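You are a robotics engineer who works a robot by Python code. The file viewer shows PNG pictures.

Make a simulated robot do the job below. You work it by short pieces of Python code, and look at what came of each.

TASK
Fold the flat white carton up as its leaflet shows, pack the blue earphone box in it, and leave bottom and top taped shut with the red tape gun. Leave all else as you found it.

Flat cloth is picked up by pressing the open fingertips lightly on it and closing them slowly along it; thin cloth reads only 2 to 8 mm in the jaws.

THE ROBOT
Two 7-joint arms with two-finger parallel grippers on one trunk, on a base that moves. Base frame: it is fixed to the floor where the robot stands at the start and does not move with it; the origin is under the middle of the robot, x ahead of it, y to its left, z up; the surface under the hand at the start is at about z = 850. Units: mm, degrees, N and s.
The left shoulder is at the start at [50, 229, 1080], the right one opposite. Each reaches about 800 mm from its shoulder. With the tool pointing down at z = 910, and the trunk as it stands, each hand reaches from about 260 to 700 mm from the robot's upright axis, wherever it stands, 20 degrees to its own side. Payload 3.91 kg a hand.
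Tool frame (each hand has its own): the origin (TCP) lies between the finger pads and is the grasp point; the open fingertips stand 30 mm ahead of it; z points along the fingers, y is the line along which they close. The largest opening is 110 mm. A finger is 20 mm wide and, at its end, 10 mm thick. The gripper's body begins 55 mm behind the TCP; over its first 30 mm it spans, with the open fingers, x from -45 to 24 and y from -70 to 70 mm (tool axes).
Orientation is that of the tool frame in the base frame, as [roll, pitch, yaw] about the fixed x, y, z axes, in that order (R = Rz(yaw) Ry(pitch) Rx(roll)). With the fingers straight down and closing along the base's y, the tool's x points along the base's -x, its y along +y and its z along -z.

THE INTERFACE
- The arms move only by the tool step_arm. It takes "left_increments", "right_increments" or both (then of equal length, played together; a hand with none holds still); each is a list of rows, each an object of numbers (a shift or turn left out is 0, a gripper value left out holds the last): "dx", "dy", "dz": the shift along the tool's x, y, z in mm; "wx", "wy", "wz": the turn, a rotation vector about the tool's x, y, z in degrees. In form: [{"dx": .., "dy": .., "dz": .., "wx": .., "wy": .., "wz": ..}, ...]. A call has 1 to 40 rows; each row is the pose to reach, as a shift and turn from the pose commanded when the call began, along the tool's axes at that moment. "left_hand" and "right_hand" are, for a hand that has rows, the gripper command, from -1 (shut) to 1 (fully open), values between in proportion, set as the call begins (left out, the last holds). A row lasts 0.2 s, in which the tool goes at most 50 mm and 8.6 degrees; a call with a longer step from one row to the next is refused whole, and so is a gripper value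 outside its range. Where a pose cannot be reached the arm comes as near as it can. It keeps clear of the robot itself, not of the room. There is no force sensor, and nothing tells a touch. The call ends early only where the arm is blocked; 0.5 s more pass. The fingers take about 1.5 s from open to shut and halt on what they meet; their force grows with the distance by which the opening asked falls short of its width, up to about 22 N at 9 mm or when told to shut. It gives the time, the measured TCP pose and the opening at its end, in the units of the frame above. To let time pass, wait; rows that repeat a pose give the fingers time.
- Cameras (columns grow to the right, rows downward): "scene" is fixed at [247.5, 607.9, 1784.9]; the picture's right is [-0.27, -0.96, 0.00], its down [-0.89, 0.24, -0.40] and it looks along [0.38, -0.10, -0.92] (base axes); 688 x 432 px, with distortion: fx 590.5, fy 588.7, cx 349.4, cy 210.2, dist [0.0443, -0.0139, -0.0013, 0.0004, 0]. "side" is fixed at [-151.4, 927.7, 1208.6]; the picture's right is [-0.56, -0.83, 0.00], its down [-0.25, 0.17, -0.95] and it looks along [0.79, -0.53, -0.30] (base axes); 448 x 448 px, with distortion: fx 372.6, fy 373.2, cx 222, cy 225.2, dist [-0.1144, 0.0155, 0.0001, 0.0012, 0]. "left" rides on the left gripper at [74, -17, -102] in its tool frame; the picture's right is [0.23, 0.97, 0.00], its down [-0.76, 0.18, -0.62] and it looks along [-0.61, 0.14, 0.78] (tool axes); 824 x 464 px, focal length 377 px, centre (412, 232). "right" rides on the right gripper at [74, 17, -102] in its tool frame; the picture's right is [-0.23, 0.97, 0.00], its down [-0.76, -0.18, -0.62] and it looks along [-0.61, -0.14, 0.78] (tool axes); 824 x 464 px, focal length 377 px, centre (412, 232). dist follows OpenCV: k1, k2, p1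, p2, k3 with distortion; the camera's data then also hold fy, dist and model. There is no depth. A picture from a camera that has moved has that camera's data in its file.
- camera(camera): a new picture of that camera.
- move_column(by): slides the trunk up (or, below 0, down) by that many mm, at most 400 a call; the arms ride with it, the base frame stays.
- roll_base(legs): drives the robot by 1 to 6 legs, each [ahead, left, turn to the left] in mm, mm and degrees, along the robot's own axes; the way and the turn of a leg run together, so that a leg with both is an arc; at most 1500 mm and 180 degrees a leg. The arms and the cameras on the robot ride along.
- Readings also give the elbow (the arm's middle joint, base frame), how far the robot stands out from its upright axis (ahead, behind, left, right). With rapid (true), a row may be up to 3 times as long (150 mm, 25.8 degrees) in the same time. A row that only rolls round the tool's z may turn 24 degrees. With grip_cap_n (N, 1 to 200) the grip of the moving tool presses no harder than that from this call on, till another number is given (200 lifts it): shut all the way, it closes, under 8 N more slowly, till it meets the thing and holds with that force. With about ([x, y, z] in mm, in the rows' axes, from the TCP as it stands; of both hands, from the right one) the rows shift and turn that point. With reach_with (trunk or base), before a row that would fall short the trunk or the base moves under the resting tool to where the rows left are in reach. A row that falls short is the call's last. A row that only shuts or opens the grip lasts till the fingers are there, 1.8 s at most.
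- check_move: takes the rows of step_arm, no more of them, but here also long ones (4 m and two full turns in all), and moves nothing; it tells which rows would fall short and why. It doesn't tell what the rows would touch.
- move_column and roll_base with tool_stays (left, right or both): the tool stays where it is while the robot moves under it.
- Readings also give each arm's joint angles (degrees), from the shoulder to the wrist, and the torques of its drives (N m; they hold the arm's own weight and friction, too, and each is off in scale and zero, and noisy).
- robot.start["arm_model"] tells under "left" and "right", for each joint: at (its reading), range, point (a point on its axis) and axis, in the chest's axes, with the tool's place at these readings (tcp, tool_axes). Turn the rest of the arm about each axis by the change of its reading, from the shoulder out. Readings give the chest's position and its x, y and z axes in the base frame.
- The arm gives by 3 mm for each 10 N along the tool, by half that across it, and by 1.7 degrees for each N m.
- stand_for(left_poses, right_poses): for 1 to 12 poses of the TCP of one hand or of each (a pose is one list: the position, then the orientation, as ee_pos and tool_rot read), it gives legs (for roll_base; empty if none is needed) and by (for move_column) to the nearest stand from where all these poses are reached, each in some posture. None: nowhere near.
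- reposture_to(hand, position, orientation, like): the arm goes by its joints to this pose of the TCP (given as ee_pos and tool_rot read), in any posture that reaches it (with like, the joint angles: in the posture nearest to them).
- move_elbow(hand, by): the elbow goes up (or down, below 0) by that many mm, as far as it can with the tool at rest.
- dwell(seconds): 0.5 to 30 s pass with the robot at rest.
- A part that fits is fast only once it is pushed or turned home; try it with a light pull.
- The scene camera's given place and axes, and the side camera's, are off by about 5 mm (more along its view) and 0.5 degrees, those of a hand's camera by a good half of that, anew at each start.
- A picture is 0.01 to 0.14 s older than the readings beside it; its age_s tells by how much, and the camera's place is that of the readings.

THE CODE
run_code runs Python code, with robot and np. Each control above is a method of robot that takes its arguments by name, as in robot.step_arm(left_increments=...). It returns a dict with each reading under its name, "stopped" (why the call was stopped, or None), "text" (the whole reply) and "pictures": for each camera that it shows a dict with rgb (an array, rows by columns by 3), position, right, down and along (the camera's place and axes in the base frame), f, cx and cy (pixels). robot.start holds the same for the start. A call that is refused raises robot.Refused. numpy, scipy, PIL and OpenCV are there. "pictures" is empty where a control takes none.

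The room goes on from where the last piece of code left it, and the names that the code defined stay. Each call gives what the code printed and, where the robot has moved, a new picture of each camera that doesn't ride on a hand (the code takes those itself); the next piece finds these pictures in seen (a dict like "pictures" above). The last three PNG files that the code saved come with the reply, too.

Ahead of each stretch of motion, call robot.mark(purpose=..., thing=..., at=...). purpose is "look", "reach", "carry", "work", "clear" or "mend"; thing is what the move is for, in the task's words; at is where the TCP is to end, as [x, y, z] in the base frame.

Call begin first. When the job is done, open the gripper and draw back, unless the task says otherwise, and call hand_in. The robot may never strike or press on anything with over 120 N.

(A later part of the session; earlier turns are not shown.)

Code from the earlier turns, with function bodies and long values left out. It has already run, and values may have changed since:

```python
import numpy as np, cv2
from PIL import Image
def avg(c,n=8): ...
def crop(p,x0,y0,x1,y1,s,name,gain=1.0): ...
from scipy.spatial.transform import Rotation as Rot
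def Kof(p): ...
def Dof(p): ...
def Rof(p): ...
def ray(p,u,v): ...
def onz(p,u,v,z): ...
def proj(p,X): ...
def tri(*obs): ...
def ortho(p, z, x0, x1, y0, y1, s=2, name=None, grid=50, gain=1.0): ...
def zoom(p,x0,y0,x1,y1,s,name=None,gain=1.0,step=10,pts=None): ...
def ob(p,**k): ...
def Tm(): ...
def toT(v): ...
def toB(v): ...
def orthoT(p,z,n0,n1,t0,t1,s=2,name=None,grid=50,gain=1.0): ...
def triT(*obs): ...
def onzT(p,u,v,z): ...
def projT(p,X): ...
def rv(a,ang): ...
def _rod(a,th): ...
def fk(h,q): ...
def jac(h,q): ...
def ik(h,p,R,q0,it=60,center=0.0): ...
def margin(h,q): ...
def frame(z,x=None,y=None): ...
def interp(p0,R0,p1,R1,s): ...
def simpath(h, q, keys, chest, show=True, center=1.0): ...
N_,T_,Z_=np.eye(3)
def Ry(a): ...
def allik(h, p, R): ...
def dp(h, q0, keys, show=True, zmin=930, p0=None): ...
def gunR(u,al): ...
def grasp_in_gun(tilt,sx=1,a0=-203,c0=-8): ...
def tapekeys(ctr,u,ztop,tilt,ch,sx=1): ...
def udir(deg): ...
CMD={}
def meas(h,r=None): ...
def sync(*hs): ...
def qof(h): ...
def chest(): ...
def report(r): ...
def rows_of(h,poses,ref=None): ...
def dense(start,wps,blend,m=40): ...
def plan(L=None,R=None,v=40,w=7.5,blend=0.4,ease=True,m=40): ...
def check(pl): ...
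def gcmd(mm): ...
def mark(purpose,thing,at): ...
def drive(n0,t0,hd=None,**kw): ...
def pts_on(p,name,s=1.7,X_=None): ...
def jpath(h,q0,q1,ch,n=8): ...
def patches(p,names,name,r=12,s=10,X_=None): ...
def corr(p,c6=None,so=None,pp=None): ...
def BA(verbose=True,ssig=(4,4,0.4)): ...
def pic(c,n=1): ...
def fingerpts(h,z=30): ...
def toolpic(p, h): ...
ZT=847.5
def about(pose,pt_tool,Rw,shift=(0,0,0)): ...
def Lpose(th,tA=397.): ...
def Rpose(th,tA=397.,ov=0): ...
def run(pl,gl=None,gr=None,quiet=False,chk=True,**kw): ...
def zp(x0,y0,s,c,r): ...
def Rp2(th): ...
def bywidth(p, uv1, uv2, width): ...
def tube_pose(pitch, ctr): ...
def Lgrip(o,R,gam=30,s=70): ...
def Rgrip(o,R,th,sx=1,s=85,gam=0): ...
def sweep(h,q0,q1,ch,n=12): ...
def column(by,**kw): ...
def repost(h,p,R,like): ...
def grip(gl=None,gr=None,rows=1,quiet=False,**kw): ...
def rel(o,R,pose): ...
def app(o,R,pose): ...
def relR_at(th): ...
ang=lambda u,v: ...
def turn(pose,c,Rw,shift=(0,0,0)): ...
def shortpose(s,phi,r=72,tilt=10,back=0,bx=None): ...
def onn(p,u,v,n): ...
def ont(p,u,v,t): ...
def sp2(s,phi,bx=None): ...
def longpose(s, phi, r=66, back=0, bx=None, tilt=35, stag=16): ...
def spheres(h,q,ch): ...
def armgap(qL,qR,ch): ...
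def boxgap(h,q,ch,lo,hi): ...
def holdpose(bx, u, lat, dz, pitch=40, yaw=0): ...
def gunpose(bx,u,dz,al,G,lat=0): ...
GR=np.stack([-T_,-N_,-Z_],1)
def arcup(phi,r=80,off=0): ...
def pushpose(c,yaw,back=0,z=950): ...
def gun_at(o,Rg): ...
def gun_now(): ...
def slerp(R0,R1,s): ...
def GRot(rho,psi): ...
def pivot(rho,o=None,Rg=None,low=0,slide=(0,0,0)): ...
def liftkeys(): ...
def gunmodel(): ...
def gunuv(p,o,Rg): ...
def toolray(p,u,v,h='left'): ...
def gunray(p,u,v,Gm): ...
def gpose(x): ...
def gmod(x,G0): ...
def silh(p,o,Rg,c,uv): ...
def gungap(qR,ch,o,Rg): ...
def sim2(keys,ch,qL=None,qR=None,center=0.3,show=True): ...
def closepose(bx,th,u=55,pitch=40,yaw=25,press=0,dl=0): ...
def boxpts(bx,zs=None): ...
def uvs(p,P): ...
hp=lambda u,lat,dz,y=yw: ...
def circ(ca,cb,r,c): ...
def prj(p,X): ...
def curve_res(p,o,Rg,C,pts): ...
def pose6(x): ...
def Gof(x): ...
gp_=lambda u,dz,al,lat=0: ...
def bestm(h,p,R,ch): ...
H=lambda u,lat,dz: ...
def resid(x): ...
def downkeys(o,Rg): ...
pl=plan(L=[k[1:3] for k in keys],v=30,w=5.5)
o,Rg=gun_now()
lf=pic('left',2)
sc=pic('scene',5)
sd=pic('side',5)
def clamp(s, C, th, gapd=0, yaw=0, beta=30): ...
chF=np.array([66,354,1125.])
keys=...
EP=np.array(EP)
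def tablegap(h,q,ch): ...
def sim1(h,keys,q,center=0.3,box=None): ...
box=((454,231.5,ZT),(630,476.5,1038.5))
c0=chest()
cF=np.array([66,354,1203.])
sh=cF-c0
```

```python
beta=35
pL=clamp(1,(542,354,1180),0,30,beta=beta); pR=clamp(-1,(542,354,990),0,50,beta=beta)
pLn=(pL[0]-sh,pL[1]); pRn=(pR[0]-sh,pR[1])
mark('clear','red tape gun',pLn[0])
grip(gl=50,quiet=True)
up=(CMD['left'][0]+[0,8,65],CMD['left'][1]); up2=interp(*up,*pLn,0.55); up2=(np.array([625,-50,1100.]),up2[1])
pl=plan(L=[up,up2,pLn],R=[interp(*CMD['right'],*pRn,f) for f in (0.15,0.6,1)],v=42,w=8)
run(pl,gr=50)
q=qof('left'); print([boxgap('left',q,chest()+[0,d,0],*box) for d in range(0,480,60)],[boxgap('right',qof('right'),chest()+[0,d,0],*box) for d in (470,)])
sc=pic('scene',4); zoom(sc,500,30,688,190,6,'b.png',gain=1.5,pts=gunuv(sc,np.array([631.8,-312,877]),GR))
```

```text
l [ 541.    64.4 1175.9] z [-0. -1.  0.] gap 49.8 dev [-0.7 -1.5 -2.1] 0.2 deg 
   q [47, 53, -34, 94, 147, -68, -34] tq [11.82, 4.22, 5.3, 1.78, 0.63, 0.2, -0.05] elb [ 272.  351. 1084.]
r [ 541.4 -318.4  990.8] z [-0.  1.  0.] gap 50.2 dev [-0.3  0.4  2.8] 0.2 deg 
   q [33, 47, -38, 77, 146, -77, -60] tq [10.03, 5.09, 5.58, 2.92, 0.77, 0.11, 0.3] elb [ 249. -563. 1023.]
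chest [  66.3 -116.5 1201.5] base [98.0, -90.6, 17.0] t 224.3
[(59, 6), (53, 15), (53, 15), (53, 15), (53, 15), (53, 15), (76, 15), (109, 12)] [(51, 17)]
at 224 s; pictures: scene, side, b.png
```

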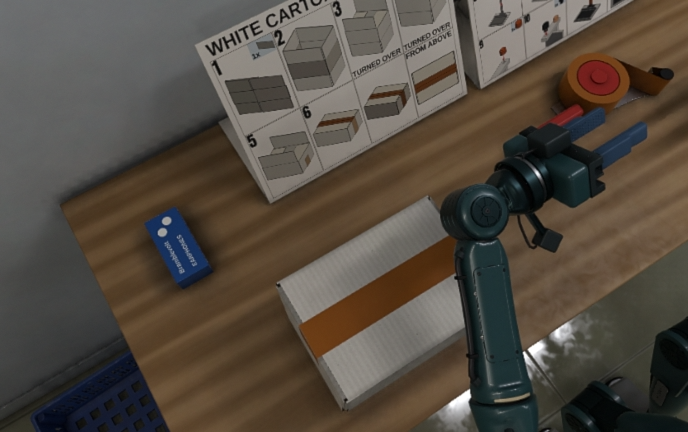

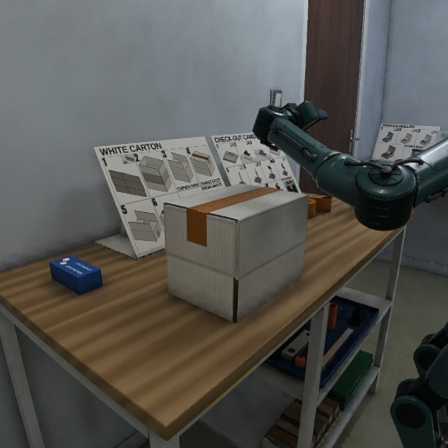

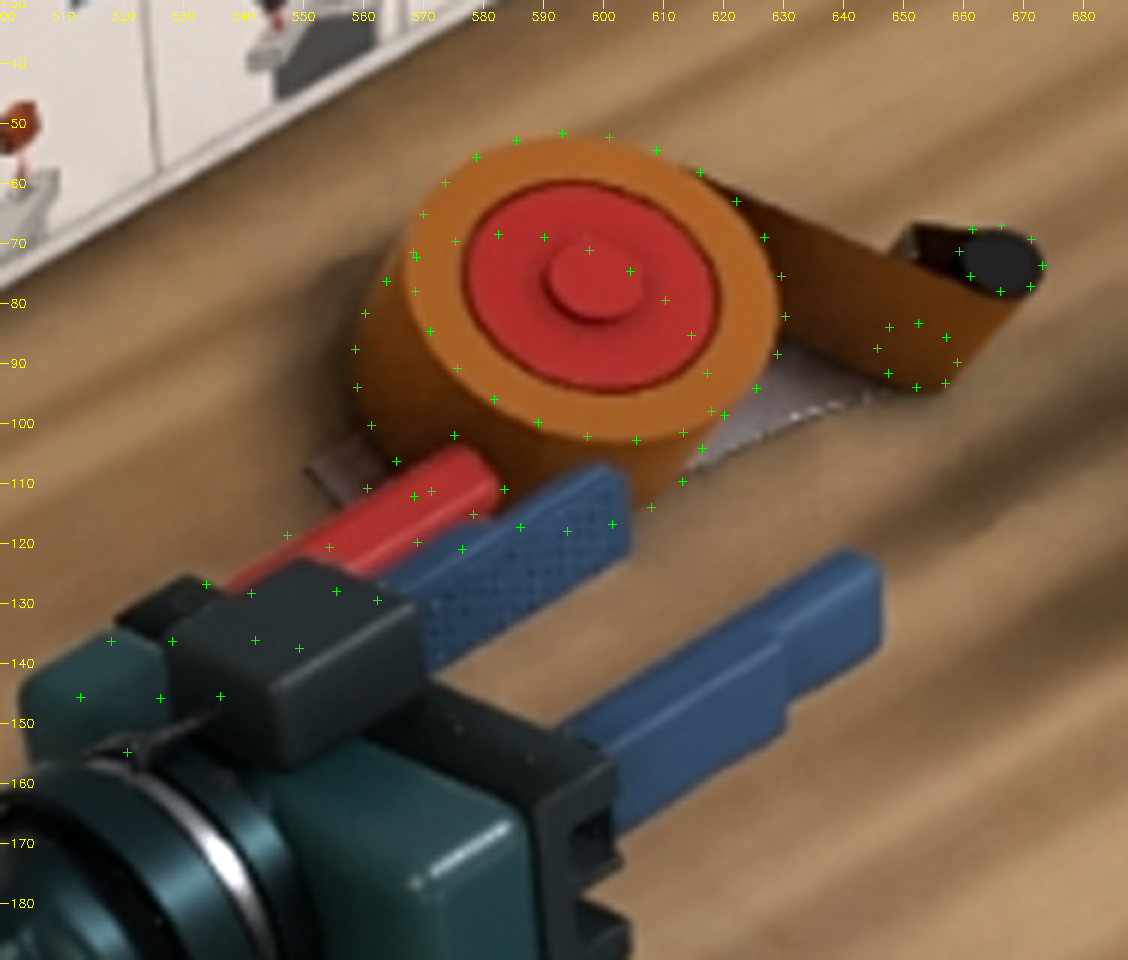

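```python
CC=np.array([542.5,353.8,961.])
mark('reach','white carton',clamp(1,CC,0,0,-1,beta)[0])
r=drive(64,354); sync(); report(r)
pl=plan(L=[clamp(1,CC+[0,0,60],0,30,-1,beta),clamp(1,CC,0,10,-1,beta)],R=[clamp(-1,CC+[0,0,10],0,28,-1,beta),clamp(-1,CC,0,10,-1,beta)],v=38,w=6); run(pl)
lf=pic('left',2); rt=pic('right',2); sc=pic('scene',3); sd=pic('side',3)
Image.fromarray(np.vstack([np.clip(x['rgb']*1.4,0,255).astype(np.uint8) for x in (lf,rt)])).save('a.png')
zoom(sc,200,140,600,432,3,'b.png',gain=1.4,step=20); zoom(sd,60,150,360,380,4,'c.png',gain=1.6,step=20)
```

```text
l [ 541.1  536.8 1174.8] z [-0.01 -1.    0.  ] gap 49.8 dev [0. 0. 0.] 0.0 deg 
   q [48, 53, -34, 93, 147, -68, -34] tq [12.04, 4.52, 5.24, 2.09, 0.6, 0.27, 0.02] elb [ 276.  825. 1082.]
r [540.2 152.4 991.7] z [ 0.  1. -0.] gap 50.2 dev [0. 0. 0.] 0.0 deg 
   q [33, 47, -38, 77, 146, -76, -60] tq [10.12, 5.29, 5.39, 2.59, 0.79, 0.07, 0.19] elb [ 246.  -90. 1024.]
chest [  65.3  357.7 1202.7] base [-42.6, 359.5, 16.5] t 228.8
l [546.5 517.6 960.3] z [-0.01 -1.    0.  ] gap 49.8 dev [ 1.1  1.5 -0.7] 0.3 deg 
   q [30, 39, -34, 75, 138, -75, -59] tq [12.17, 4.19, 4.76, 3.14, 0.65, -0.06, 0.03] elb [259. 771. 996.]
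r [538.6 190.  959.4] z [0.02 1.   0.  ] gap 50.2 dev [-1.1 -1.5 -1.6] 0.4 deg 
   q [29, 41, -35, 77, 140, -73, -60] tq [10.09, 4.66, 5.4, 3.38, 0.85, 0.04, 0.16] elb [243. -68. 992.]
chest [  64.8  356.1 1201.6] base [-42.5, 359.1, 16.5] t 231.4
at 231 s; pictures: scene, side, a.png, b.png, c.png
```

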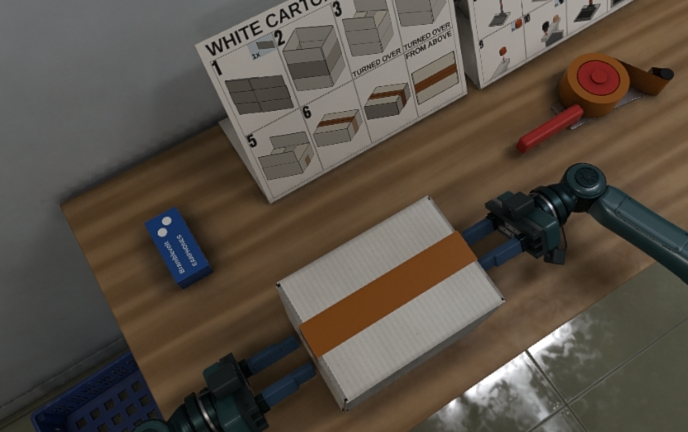

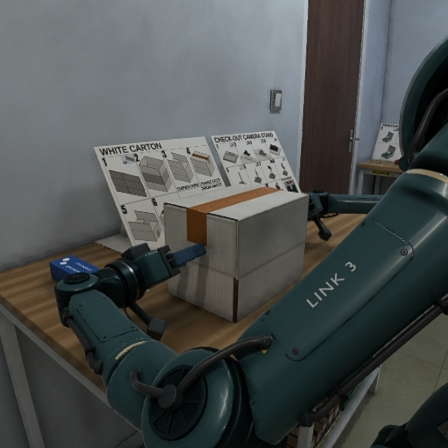

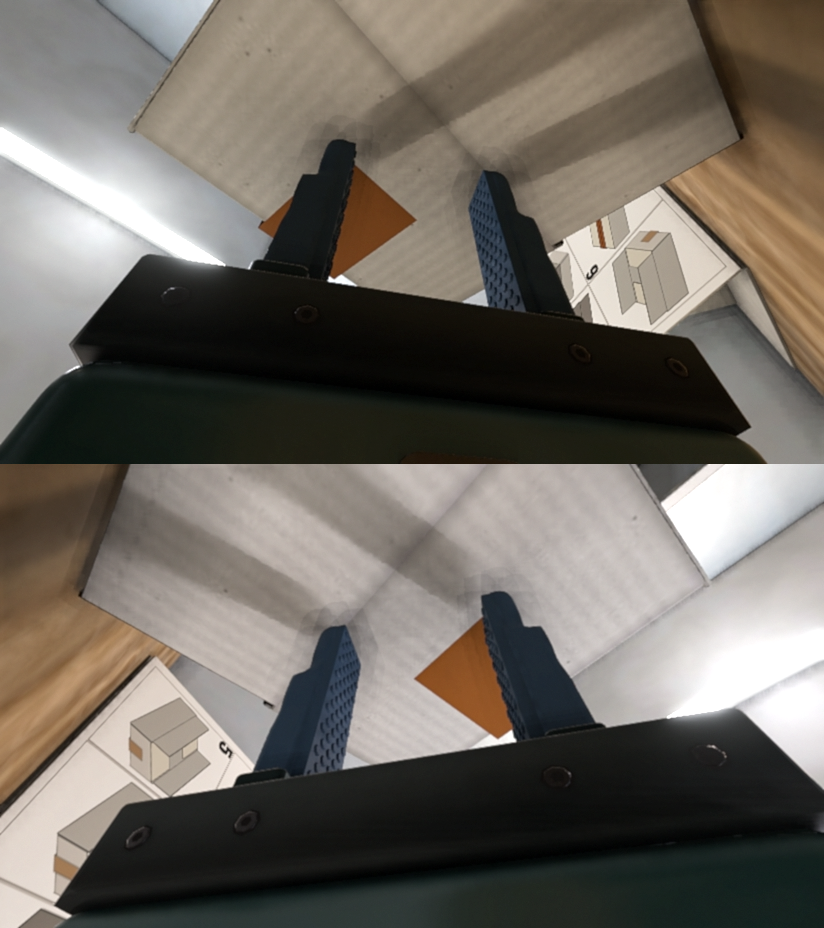

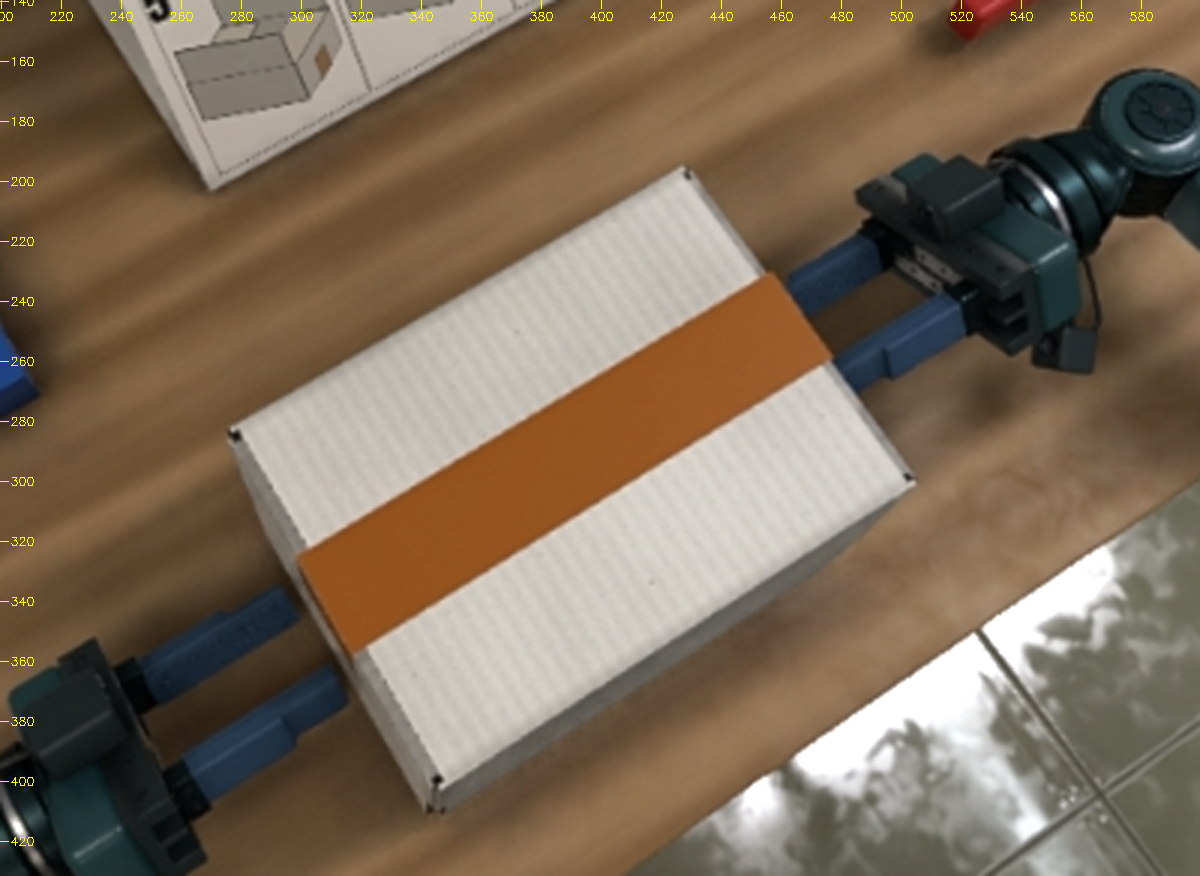

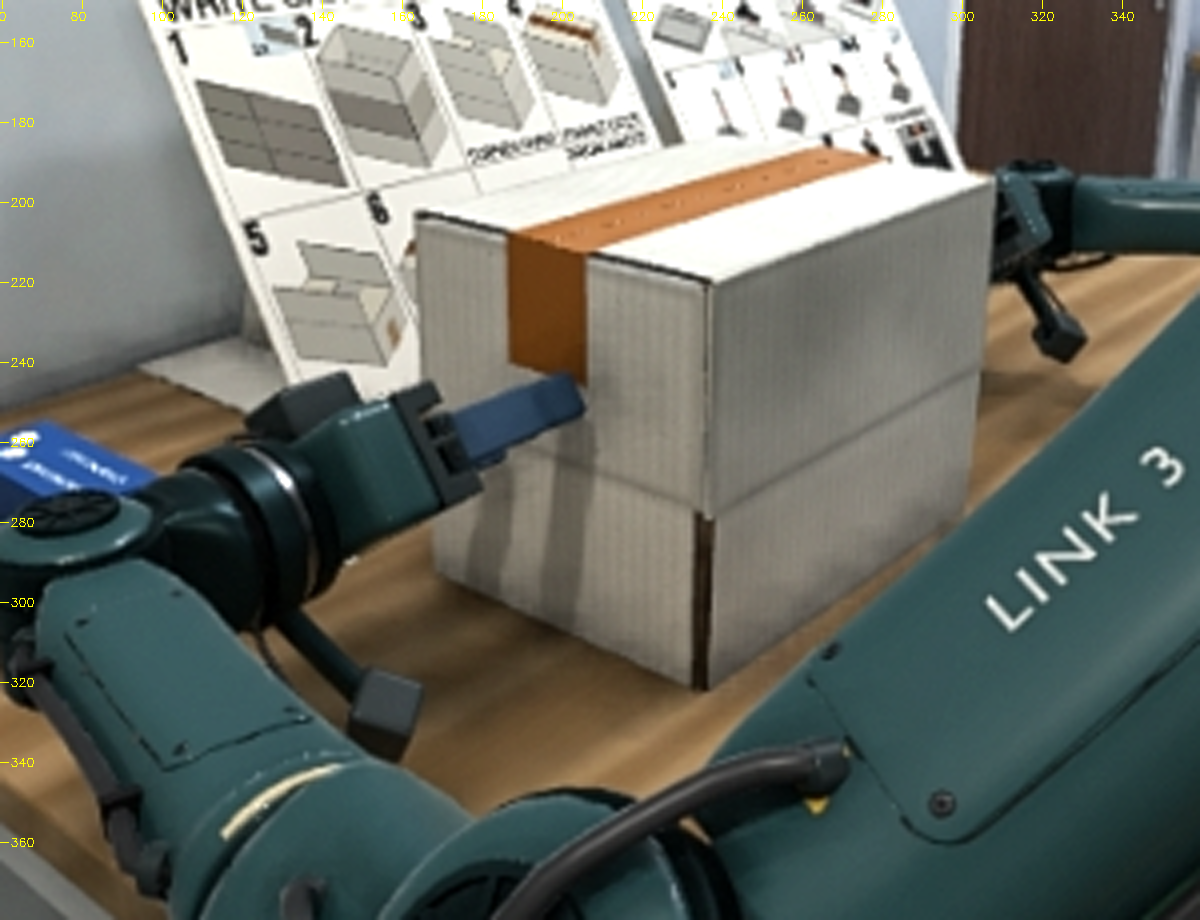

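```python
from PIL import Image
ps=robot.camera(camera='scene')['pictures']['scene']; pd_=robot.camera(camera='side')['pictures']['side']
pL=robot.camera(camera='left')['pictures']['left']; pR=robot.camera(camera='right')['pictures']['right']
Image.fromarray(np.vstack([pL['rgb'],pR['rgb']])).save('hands.png')
Image.fromarray(ps['rgb']).resize((1376,864),Image.LANCZOS).save('scene.png')
Image.fromarray(pd_['rgb']).resize((896,896),Image.LANCZOS).save('side.png')
```

```text
at 231 s; pictures: hands.png, scene.png, side.png
```

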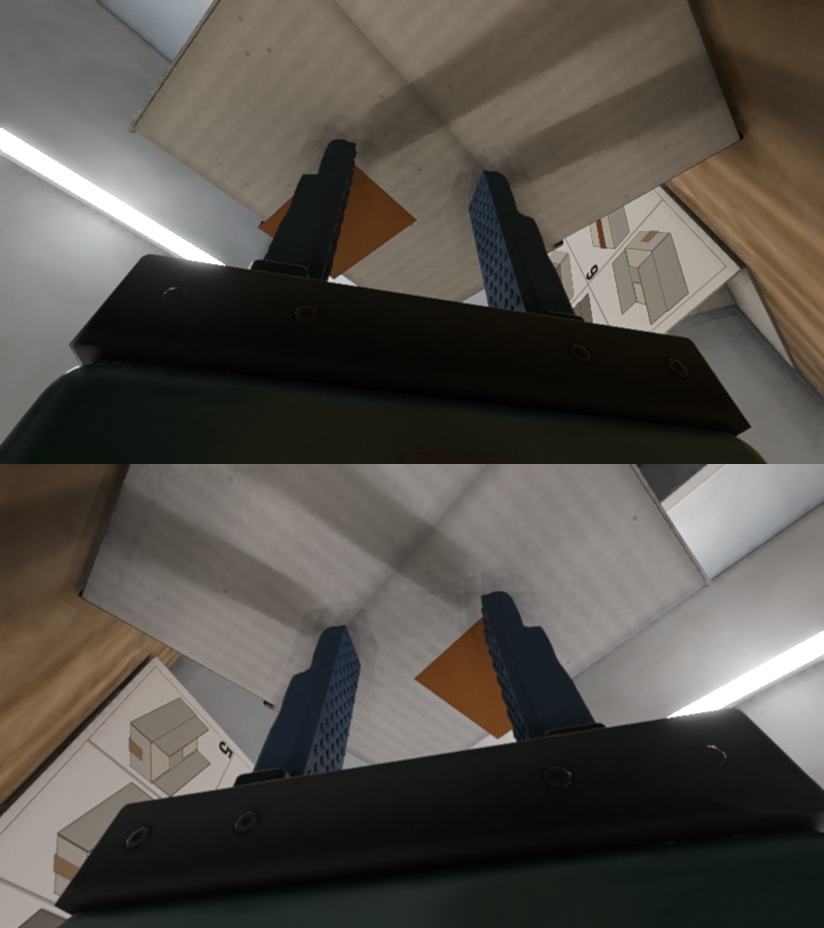

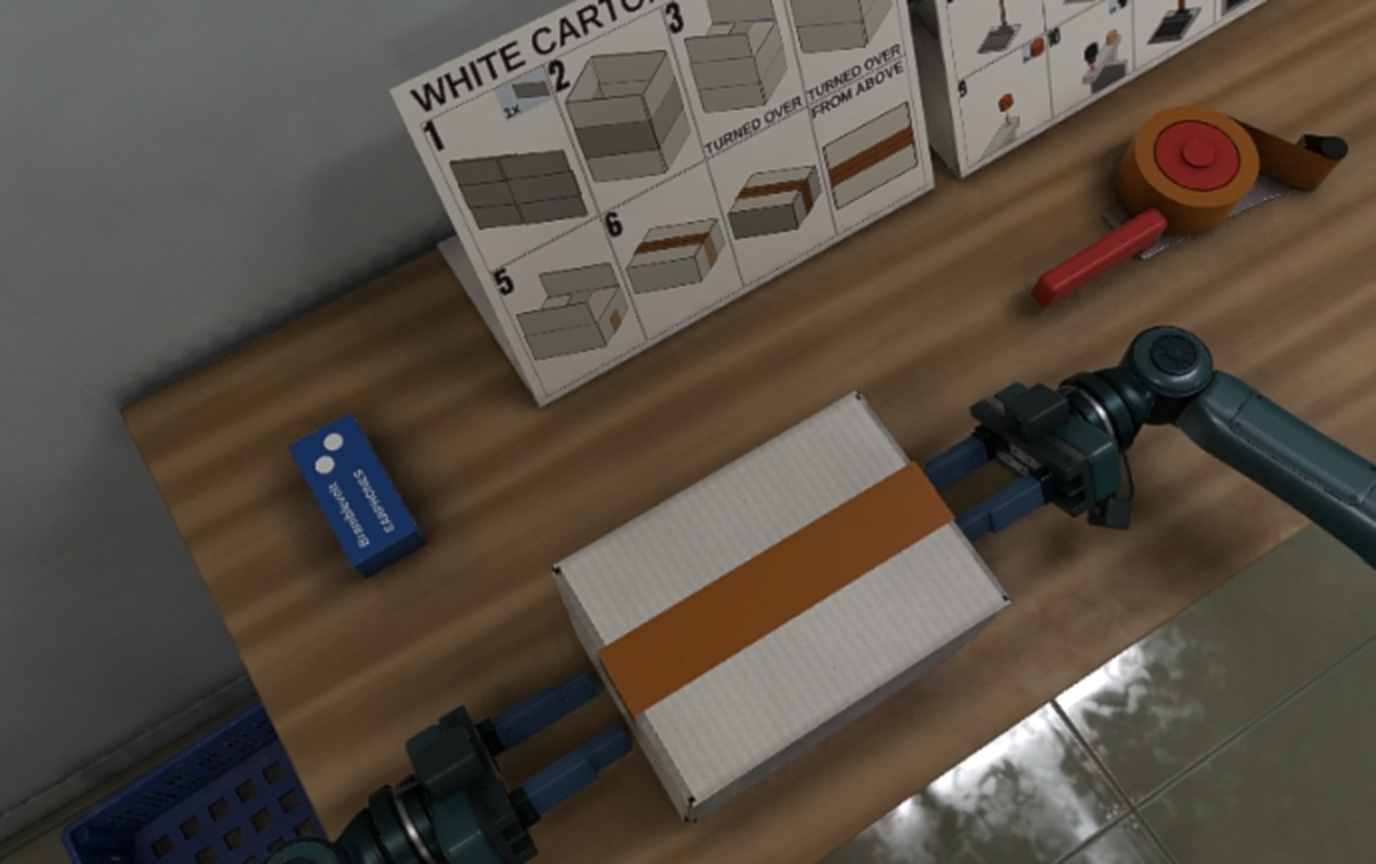

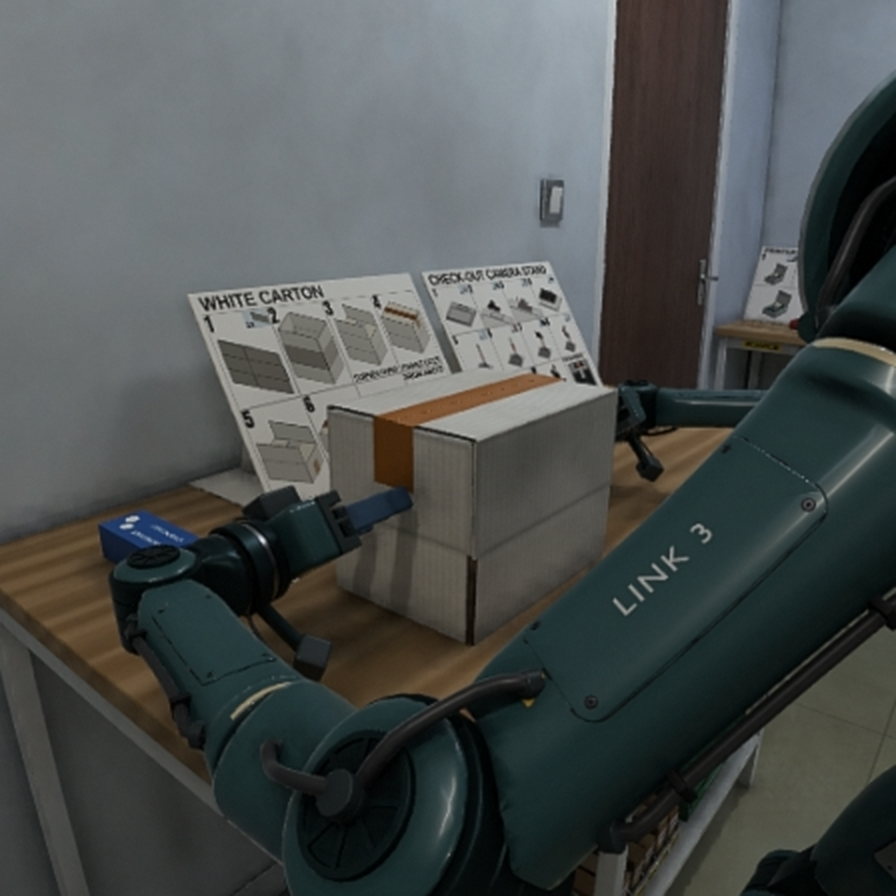

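```python
CC=np.array([542.5,353.8,965.])
OV=-6.0
def cl(z,th,g=None,yaw=-1,n=None): 
    C=np.array([CC[0] if n is None else n,CC[1],z]); g=OV if g is None else g
    return clamp(1,C,th,gapd=g,yaw=yaw,beta=35),clamp(-1,C,th,gapd=g,yaw=yaw,beta=35)
ks=[cl(965,0,3),cl(965,0)]
pl=plan(L=[k[0] for k in ks],R=[k[1] for k in ks],v=6,blend=0.3)
mark('reach','white carton',ks[-1][0][0])
r=run(pl)
ks=[cl(995,0)]
pl=plan(L=[k[0] for k in ks],R=[k[1] for k in ks],v=14)
mark('carry','white carton',cl(921,180,yaw=0)[0][0])
r=run(pl)
pL=pic('left'); pR=pic('right'); Image.fromarray(np.vstack([pL['rgb'],pR['rgb']])).save('hands.png')
```

```text
l [545.9 506.7 966.6] z [-0.02 -1.    0.  ] gap 50.1 dev [0.9 6.6 1.6] 0.2 deg 
   q [31, 39, -36, 76, 139, -74, -59] tq [11.5, -2.13, 2.3, 5.44, 0.52, 0.3, 0.08] elb [ 262.  772. 1000.]
r [540.7 198.9 964. ] z [ 0.02  1.   -0.  ] gap 49.8 dev [ 0.7 -8.6 -1. ] 0.4 deg 
   q [29, 40, -35, 78, 139, -72, -59] tq [10.27, -1.66, 2.28, 6.53, 0.92, 0.04, 0.22] elb [246. -65. 998.]
chest [  65.8  357.1 1202.8] base [-42.5, 359.1, 16.5] t 232.8
l [544.8 506.8 995.1] z [-0.01 -1.   -0.  ] gap 50.1 dev [-0.2  6.7  0.1] 0.2 deg 
   q [32, 41, -35, 81, 139, -72, -54] tq [12.12, -2.35, 2.29, 5.26, 0.68, 0.15, 0.02] elb [ 259.  781. 1007.]
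r [539.6 199.8 992.4] z [ 0.02  1.   -0.  ] gap 49.8 dev [-0.4 -7.8 -2.6] 0.4 deg 
   q [31, 42, -36, 82, 140, -70, -55] tq [11.13, -1.75, 2.76, 7.06, 0.78, 0.37, 0.33] elb [ 248.  -71. 1006.]
chest [  65.8  357.  1202.7] base [-42.5, 359.1, 16.5] t 233.9
at 234 s; pictures: scene, side, hands.png
```

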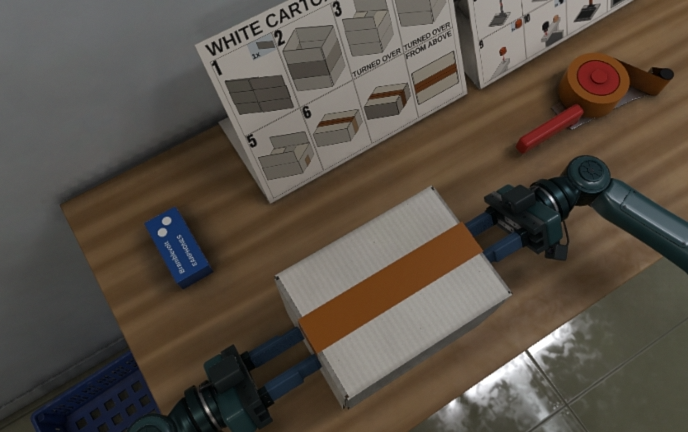

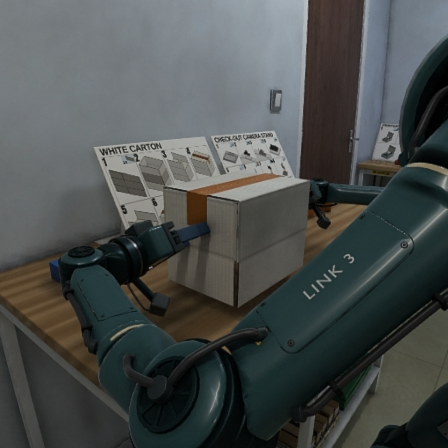

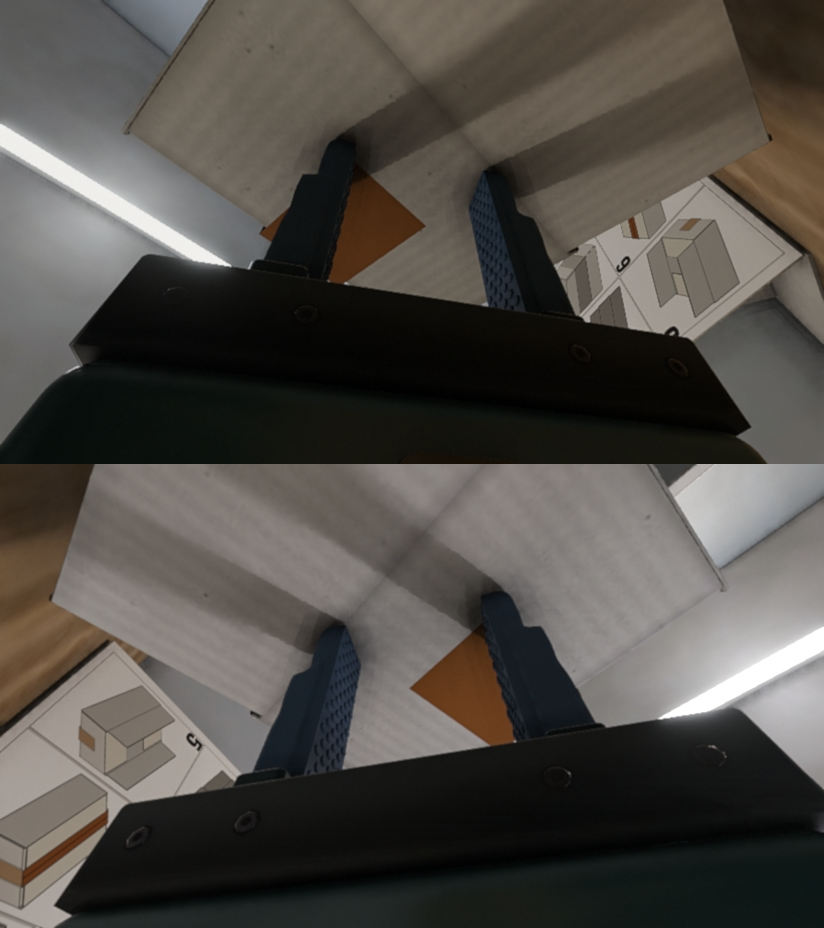

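```python
ks=[cl(1008,18),cl(1012,45,yaw=-0.8),cl(1006,90,yaw=-0.5),cl(990,135,yaw=-0.2),cl(962,168,yaw=0),cl(940,180,yaw=0)]
pl=plan(L=[k[0] for k in ks],R=[k[1] for k in ks],v=25,w=6.5)
# lowest carton point along the way
low=[]
for (p,R) in pl['left']:
    R0=cl(965,0)[0][1]; Rr=R@R0.T
    P=np.array([[a,0,b] for a in(-89,89) for b in (-118,74)])@Rr.T
    low.append(round(p[2]+P[:,2].min()-ZT))
print(low)
check(pl)
r=run(pl)
pL=pic('left'); pR=pic('right'); Image.fromarray(np.vstack([pL['rgb'],pR['rgb']])).save('hands.png')
```

```text
[27, 23, 21, 18, 16, 15, 16, 18, 21, 26, 32, 40, 49, 59, 67, 58, 50, 43, 37, 32, 28, 25, 23, 22, 21, 21, 22, 21, 19, 18]
check (30 rows): every row is in reach
l [545.  507.1 939.7] z [-0.   -1.   -0.01] gap 50.1 dev [ 2.5  7.  -0.3] 0.4 deg 
   q [33, 41, -44, 73, 145, -71, 114] tq [11.99, -2.59, 3.08, 5.59, 0.87, 0.07, 0.04] elb [ 262.  779. 1007.]
r [542.7 198.6 937.8] z [0. 1. 0.] gap 50.2 dev [ 0.2 -8.9 -2.2] 0.2 deg 
   q [33, 40, -44, 72, 145, -73, 114] tq [10.18, -3.56, 2.35, 6.25, 0.39, 0.15, 0.1] elb [ 259.  -63. 1010.]
chest [  65.8  357.1 1203.1] base [-42.5, 359.1, 16.5] t 240.4
at 240 s; pictures: scene, side, hands.png
```

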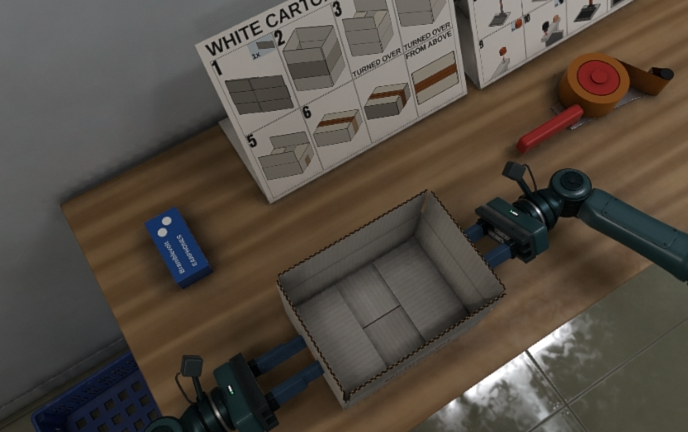

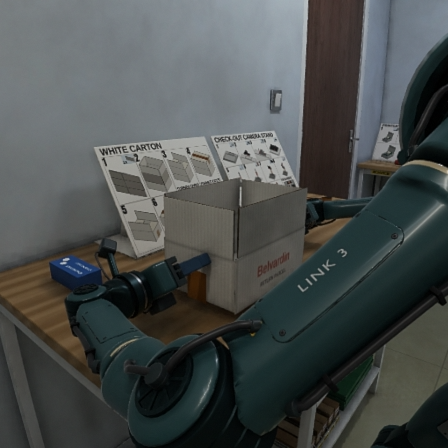

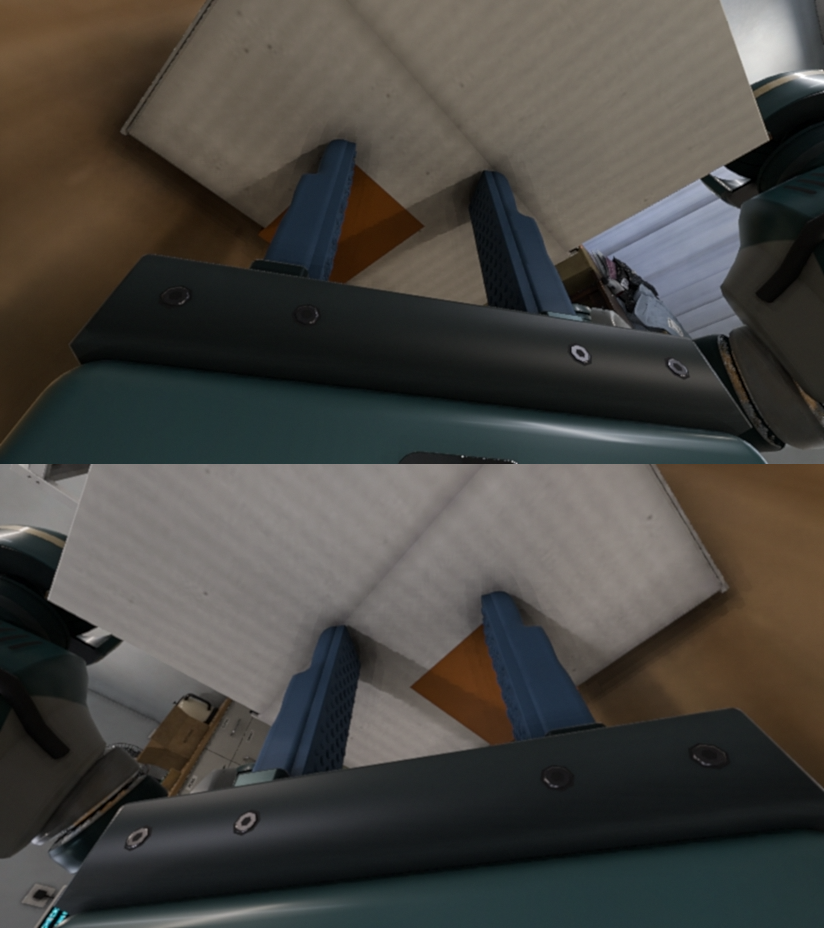

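```python
ch=chest().copy(); ch2=ch-[0,0,80]
BT=dict(n=543.5,t=353.5,yaw=0,top=958.5,zs=951,zl=955)
box=([454,230,ZT],[633,477,1039])
EP=np.array([818,567,885.2])
def Rear(tilt,yaw=0): return rv(Z_,yaw)@rv(T_,-tilt)@frame(-Z_,x=-N_)
print(Rear(31).round(2))
k0=cl(921.5,180,yaw=0); k1=cl(930,180,g=25,yaw=0)
for s,h in((1,'left'),(-1,'right')):
    p,R=shortpose(s,0,back=25,bx=BT); print(h,p.round(),R.round(2))
q=sim1('left',[('down',*k0[0],ch),('out',*k1[0],ch),('mid',[620,570,1010],interp(*k1[0],k1[0][0],Rear(31),0.45)[1],ch),('pre',[785,567,1010],Rear(31),ch),('col',[785,567,930],Rear(31),ch2),('grasp',[810,567,883],Rear(31),ch2)],qof('left'),box=box)
p,R=shortpose(-1,0,back=25,bx=BT)
qr=sim1('right',[('down',*k0[1],ch),('out',*k1[1],ch),('pre',p+[0,0,80],R,ch),('col',p,R,ch2)],qof('right'),box=box)
```

```text
[[-0.86  0.    0.52]
 [ 0.    1.    0.  ]
 [-0.52  0.   -0.86]]
left [ 544.  517. 1050.] [[ 0.    1.    0.  ]
 [ 0.98  0.   -0.17]
 [-0.17  0.   -0.98]]
right [ 544.  190. 1050.] [[ 0.   -1.    0.  ]
 [-0.98  0.    0.17]
 [-0.17  0.   -0.98]]
l down   [ 30  37 -40  70 140 -73 114] m24 e0 elb [258 761 989] table (17, 11) box (-6, 17)
l out    [ 29  38 -34  69 138 -78 116] m26 e0 elb [251 767 990] table (25, 11) box (25, 17)
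l mid    [  70   33  -55   52  106 -102   78] m13 e0 elb [ 373  739 1121] table (43, 11) box (29, 17)
l pre    [ 83  22 -81  49  66 -63  30] m15 e0 elb [ 410  682 1172] table (134, 17) box (56, 15)
l col    [ 83  22 -80  49  66 -64  30] m45 e0 elb [ 409  682 1091] table (55, 17) box (52, 15)
l grasp  [ 80  12 -78  28  67 -56  19] m26 e0 elb [ 419  629 1073] table (8, 17) box (61, 8)
r down   [ 30  37 -40  70 140 -74 114] m24 e0 elb [257 -49 991] table (17, 12) box (-6, 17)
r out    [ 29  38 -34  69 138 -79 116] m26 e0 elb [251 -54 991] table (25, 12) box (24, 17)
r pre    [ 150  -12 -147   84  164  -73  172] m0 e509 elb [ 282  202 1455] table (35, 12) box (22, 17)
r col    [ 151   -9 -147   85  164  -71  172] m0 e504 elb [ 279  189 1380] table (201, 17) box (10, 17)
at 240 s; pictures: none, as the robot has not moved
```

```python
ps=pic('scene',4); pd_=pic('side',4)
def toolpts(h,P):
    p,R=meas(h); return np.array([p+R@np.array(v,float) for v in P])
for h,s in (('left',-1),('right',1)):
    P=toolpts(h,[(74,17*s,-102),(0,0,0),(0,0,-190),(-45,0,-55),(24,70,-55),(24,-70,-55),(-24,70,-55),(-24,-70,-55),(100,17*s,-102),(100,17*s,-125)])
    print(h,uvs(ps,P).round(0).tolist())
    if h=='left': a=zoom(ps,140,330,300,432,6,gain=2.0,pts=uvs(ps,P)); c=zoom(pd_,50,225,210,327,6,gain=2.0,pts=uvs(pd_,P))
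    else: b=zoom(ps,460,150,620,275,6,gain=2.0,pts=uvs(ps,P))
Image.fromarray(np.vstack([a,c])).save('a.png'); Image.fromarray(b).save('b.png')
zoom(ps,265,180,520,415,5,'c.png',gain=1.5)
```

```text
left [[200.0, 365.0], [292.0, 365.0], [167.0, 445.0], [270.0, 406.0], [269.0, 412.0], [235.0, 345.0], [283.0, 433.0], [248.0, 366.0], [191.0, 352.0], [174.0, 362.0]]
right [[509.0, 177.0], [470.0, 253.0], [567.0, 192.0], [503.0, 256.0], [468.0, 204.0], [529.0, 245.0], [473.0, 226.0], [533.0, 269.0], [506.0, 163.0], [518.0, 156.0]]
at 240 s; pictures: a.png, b.png, c.png
```

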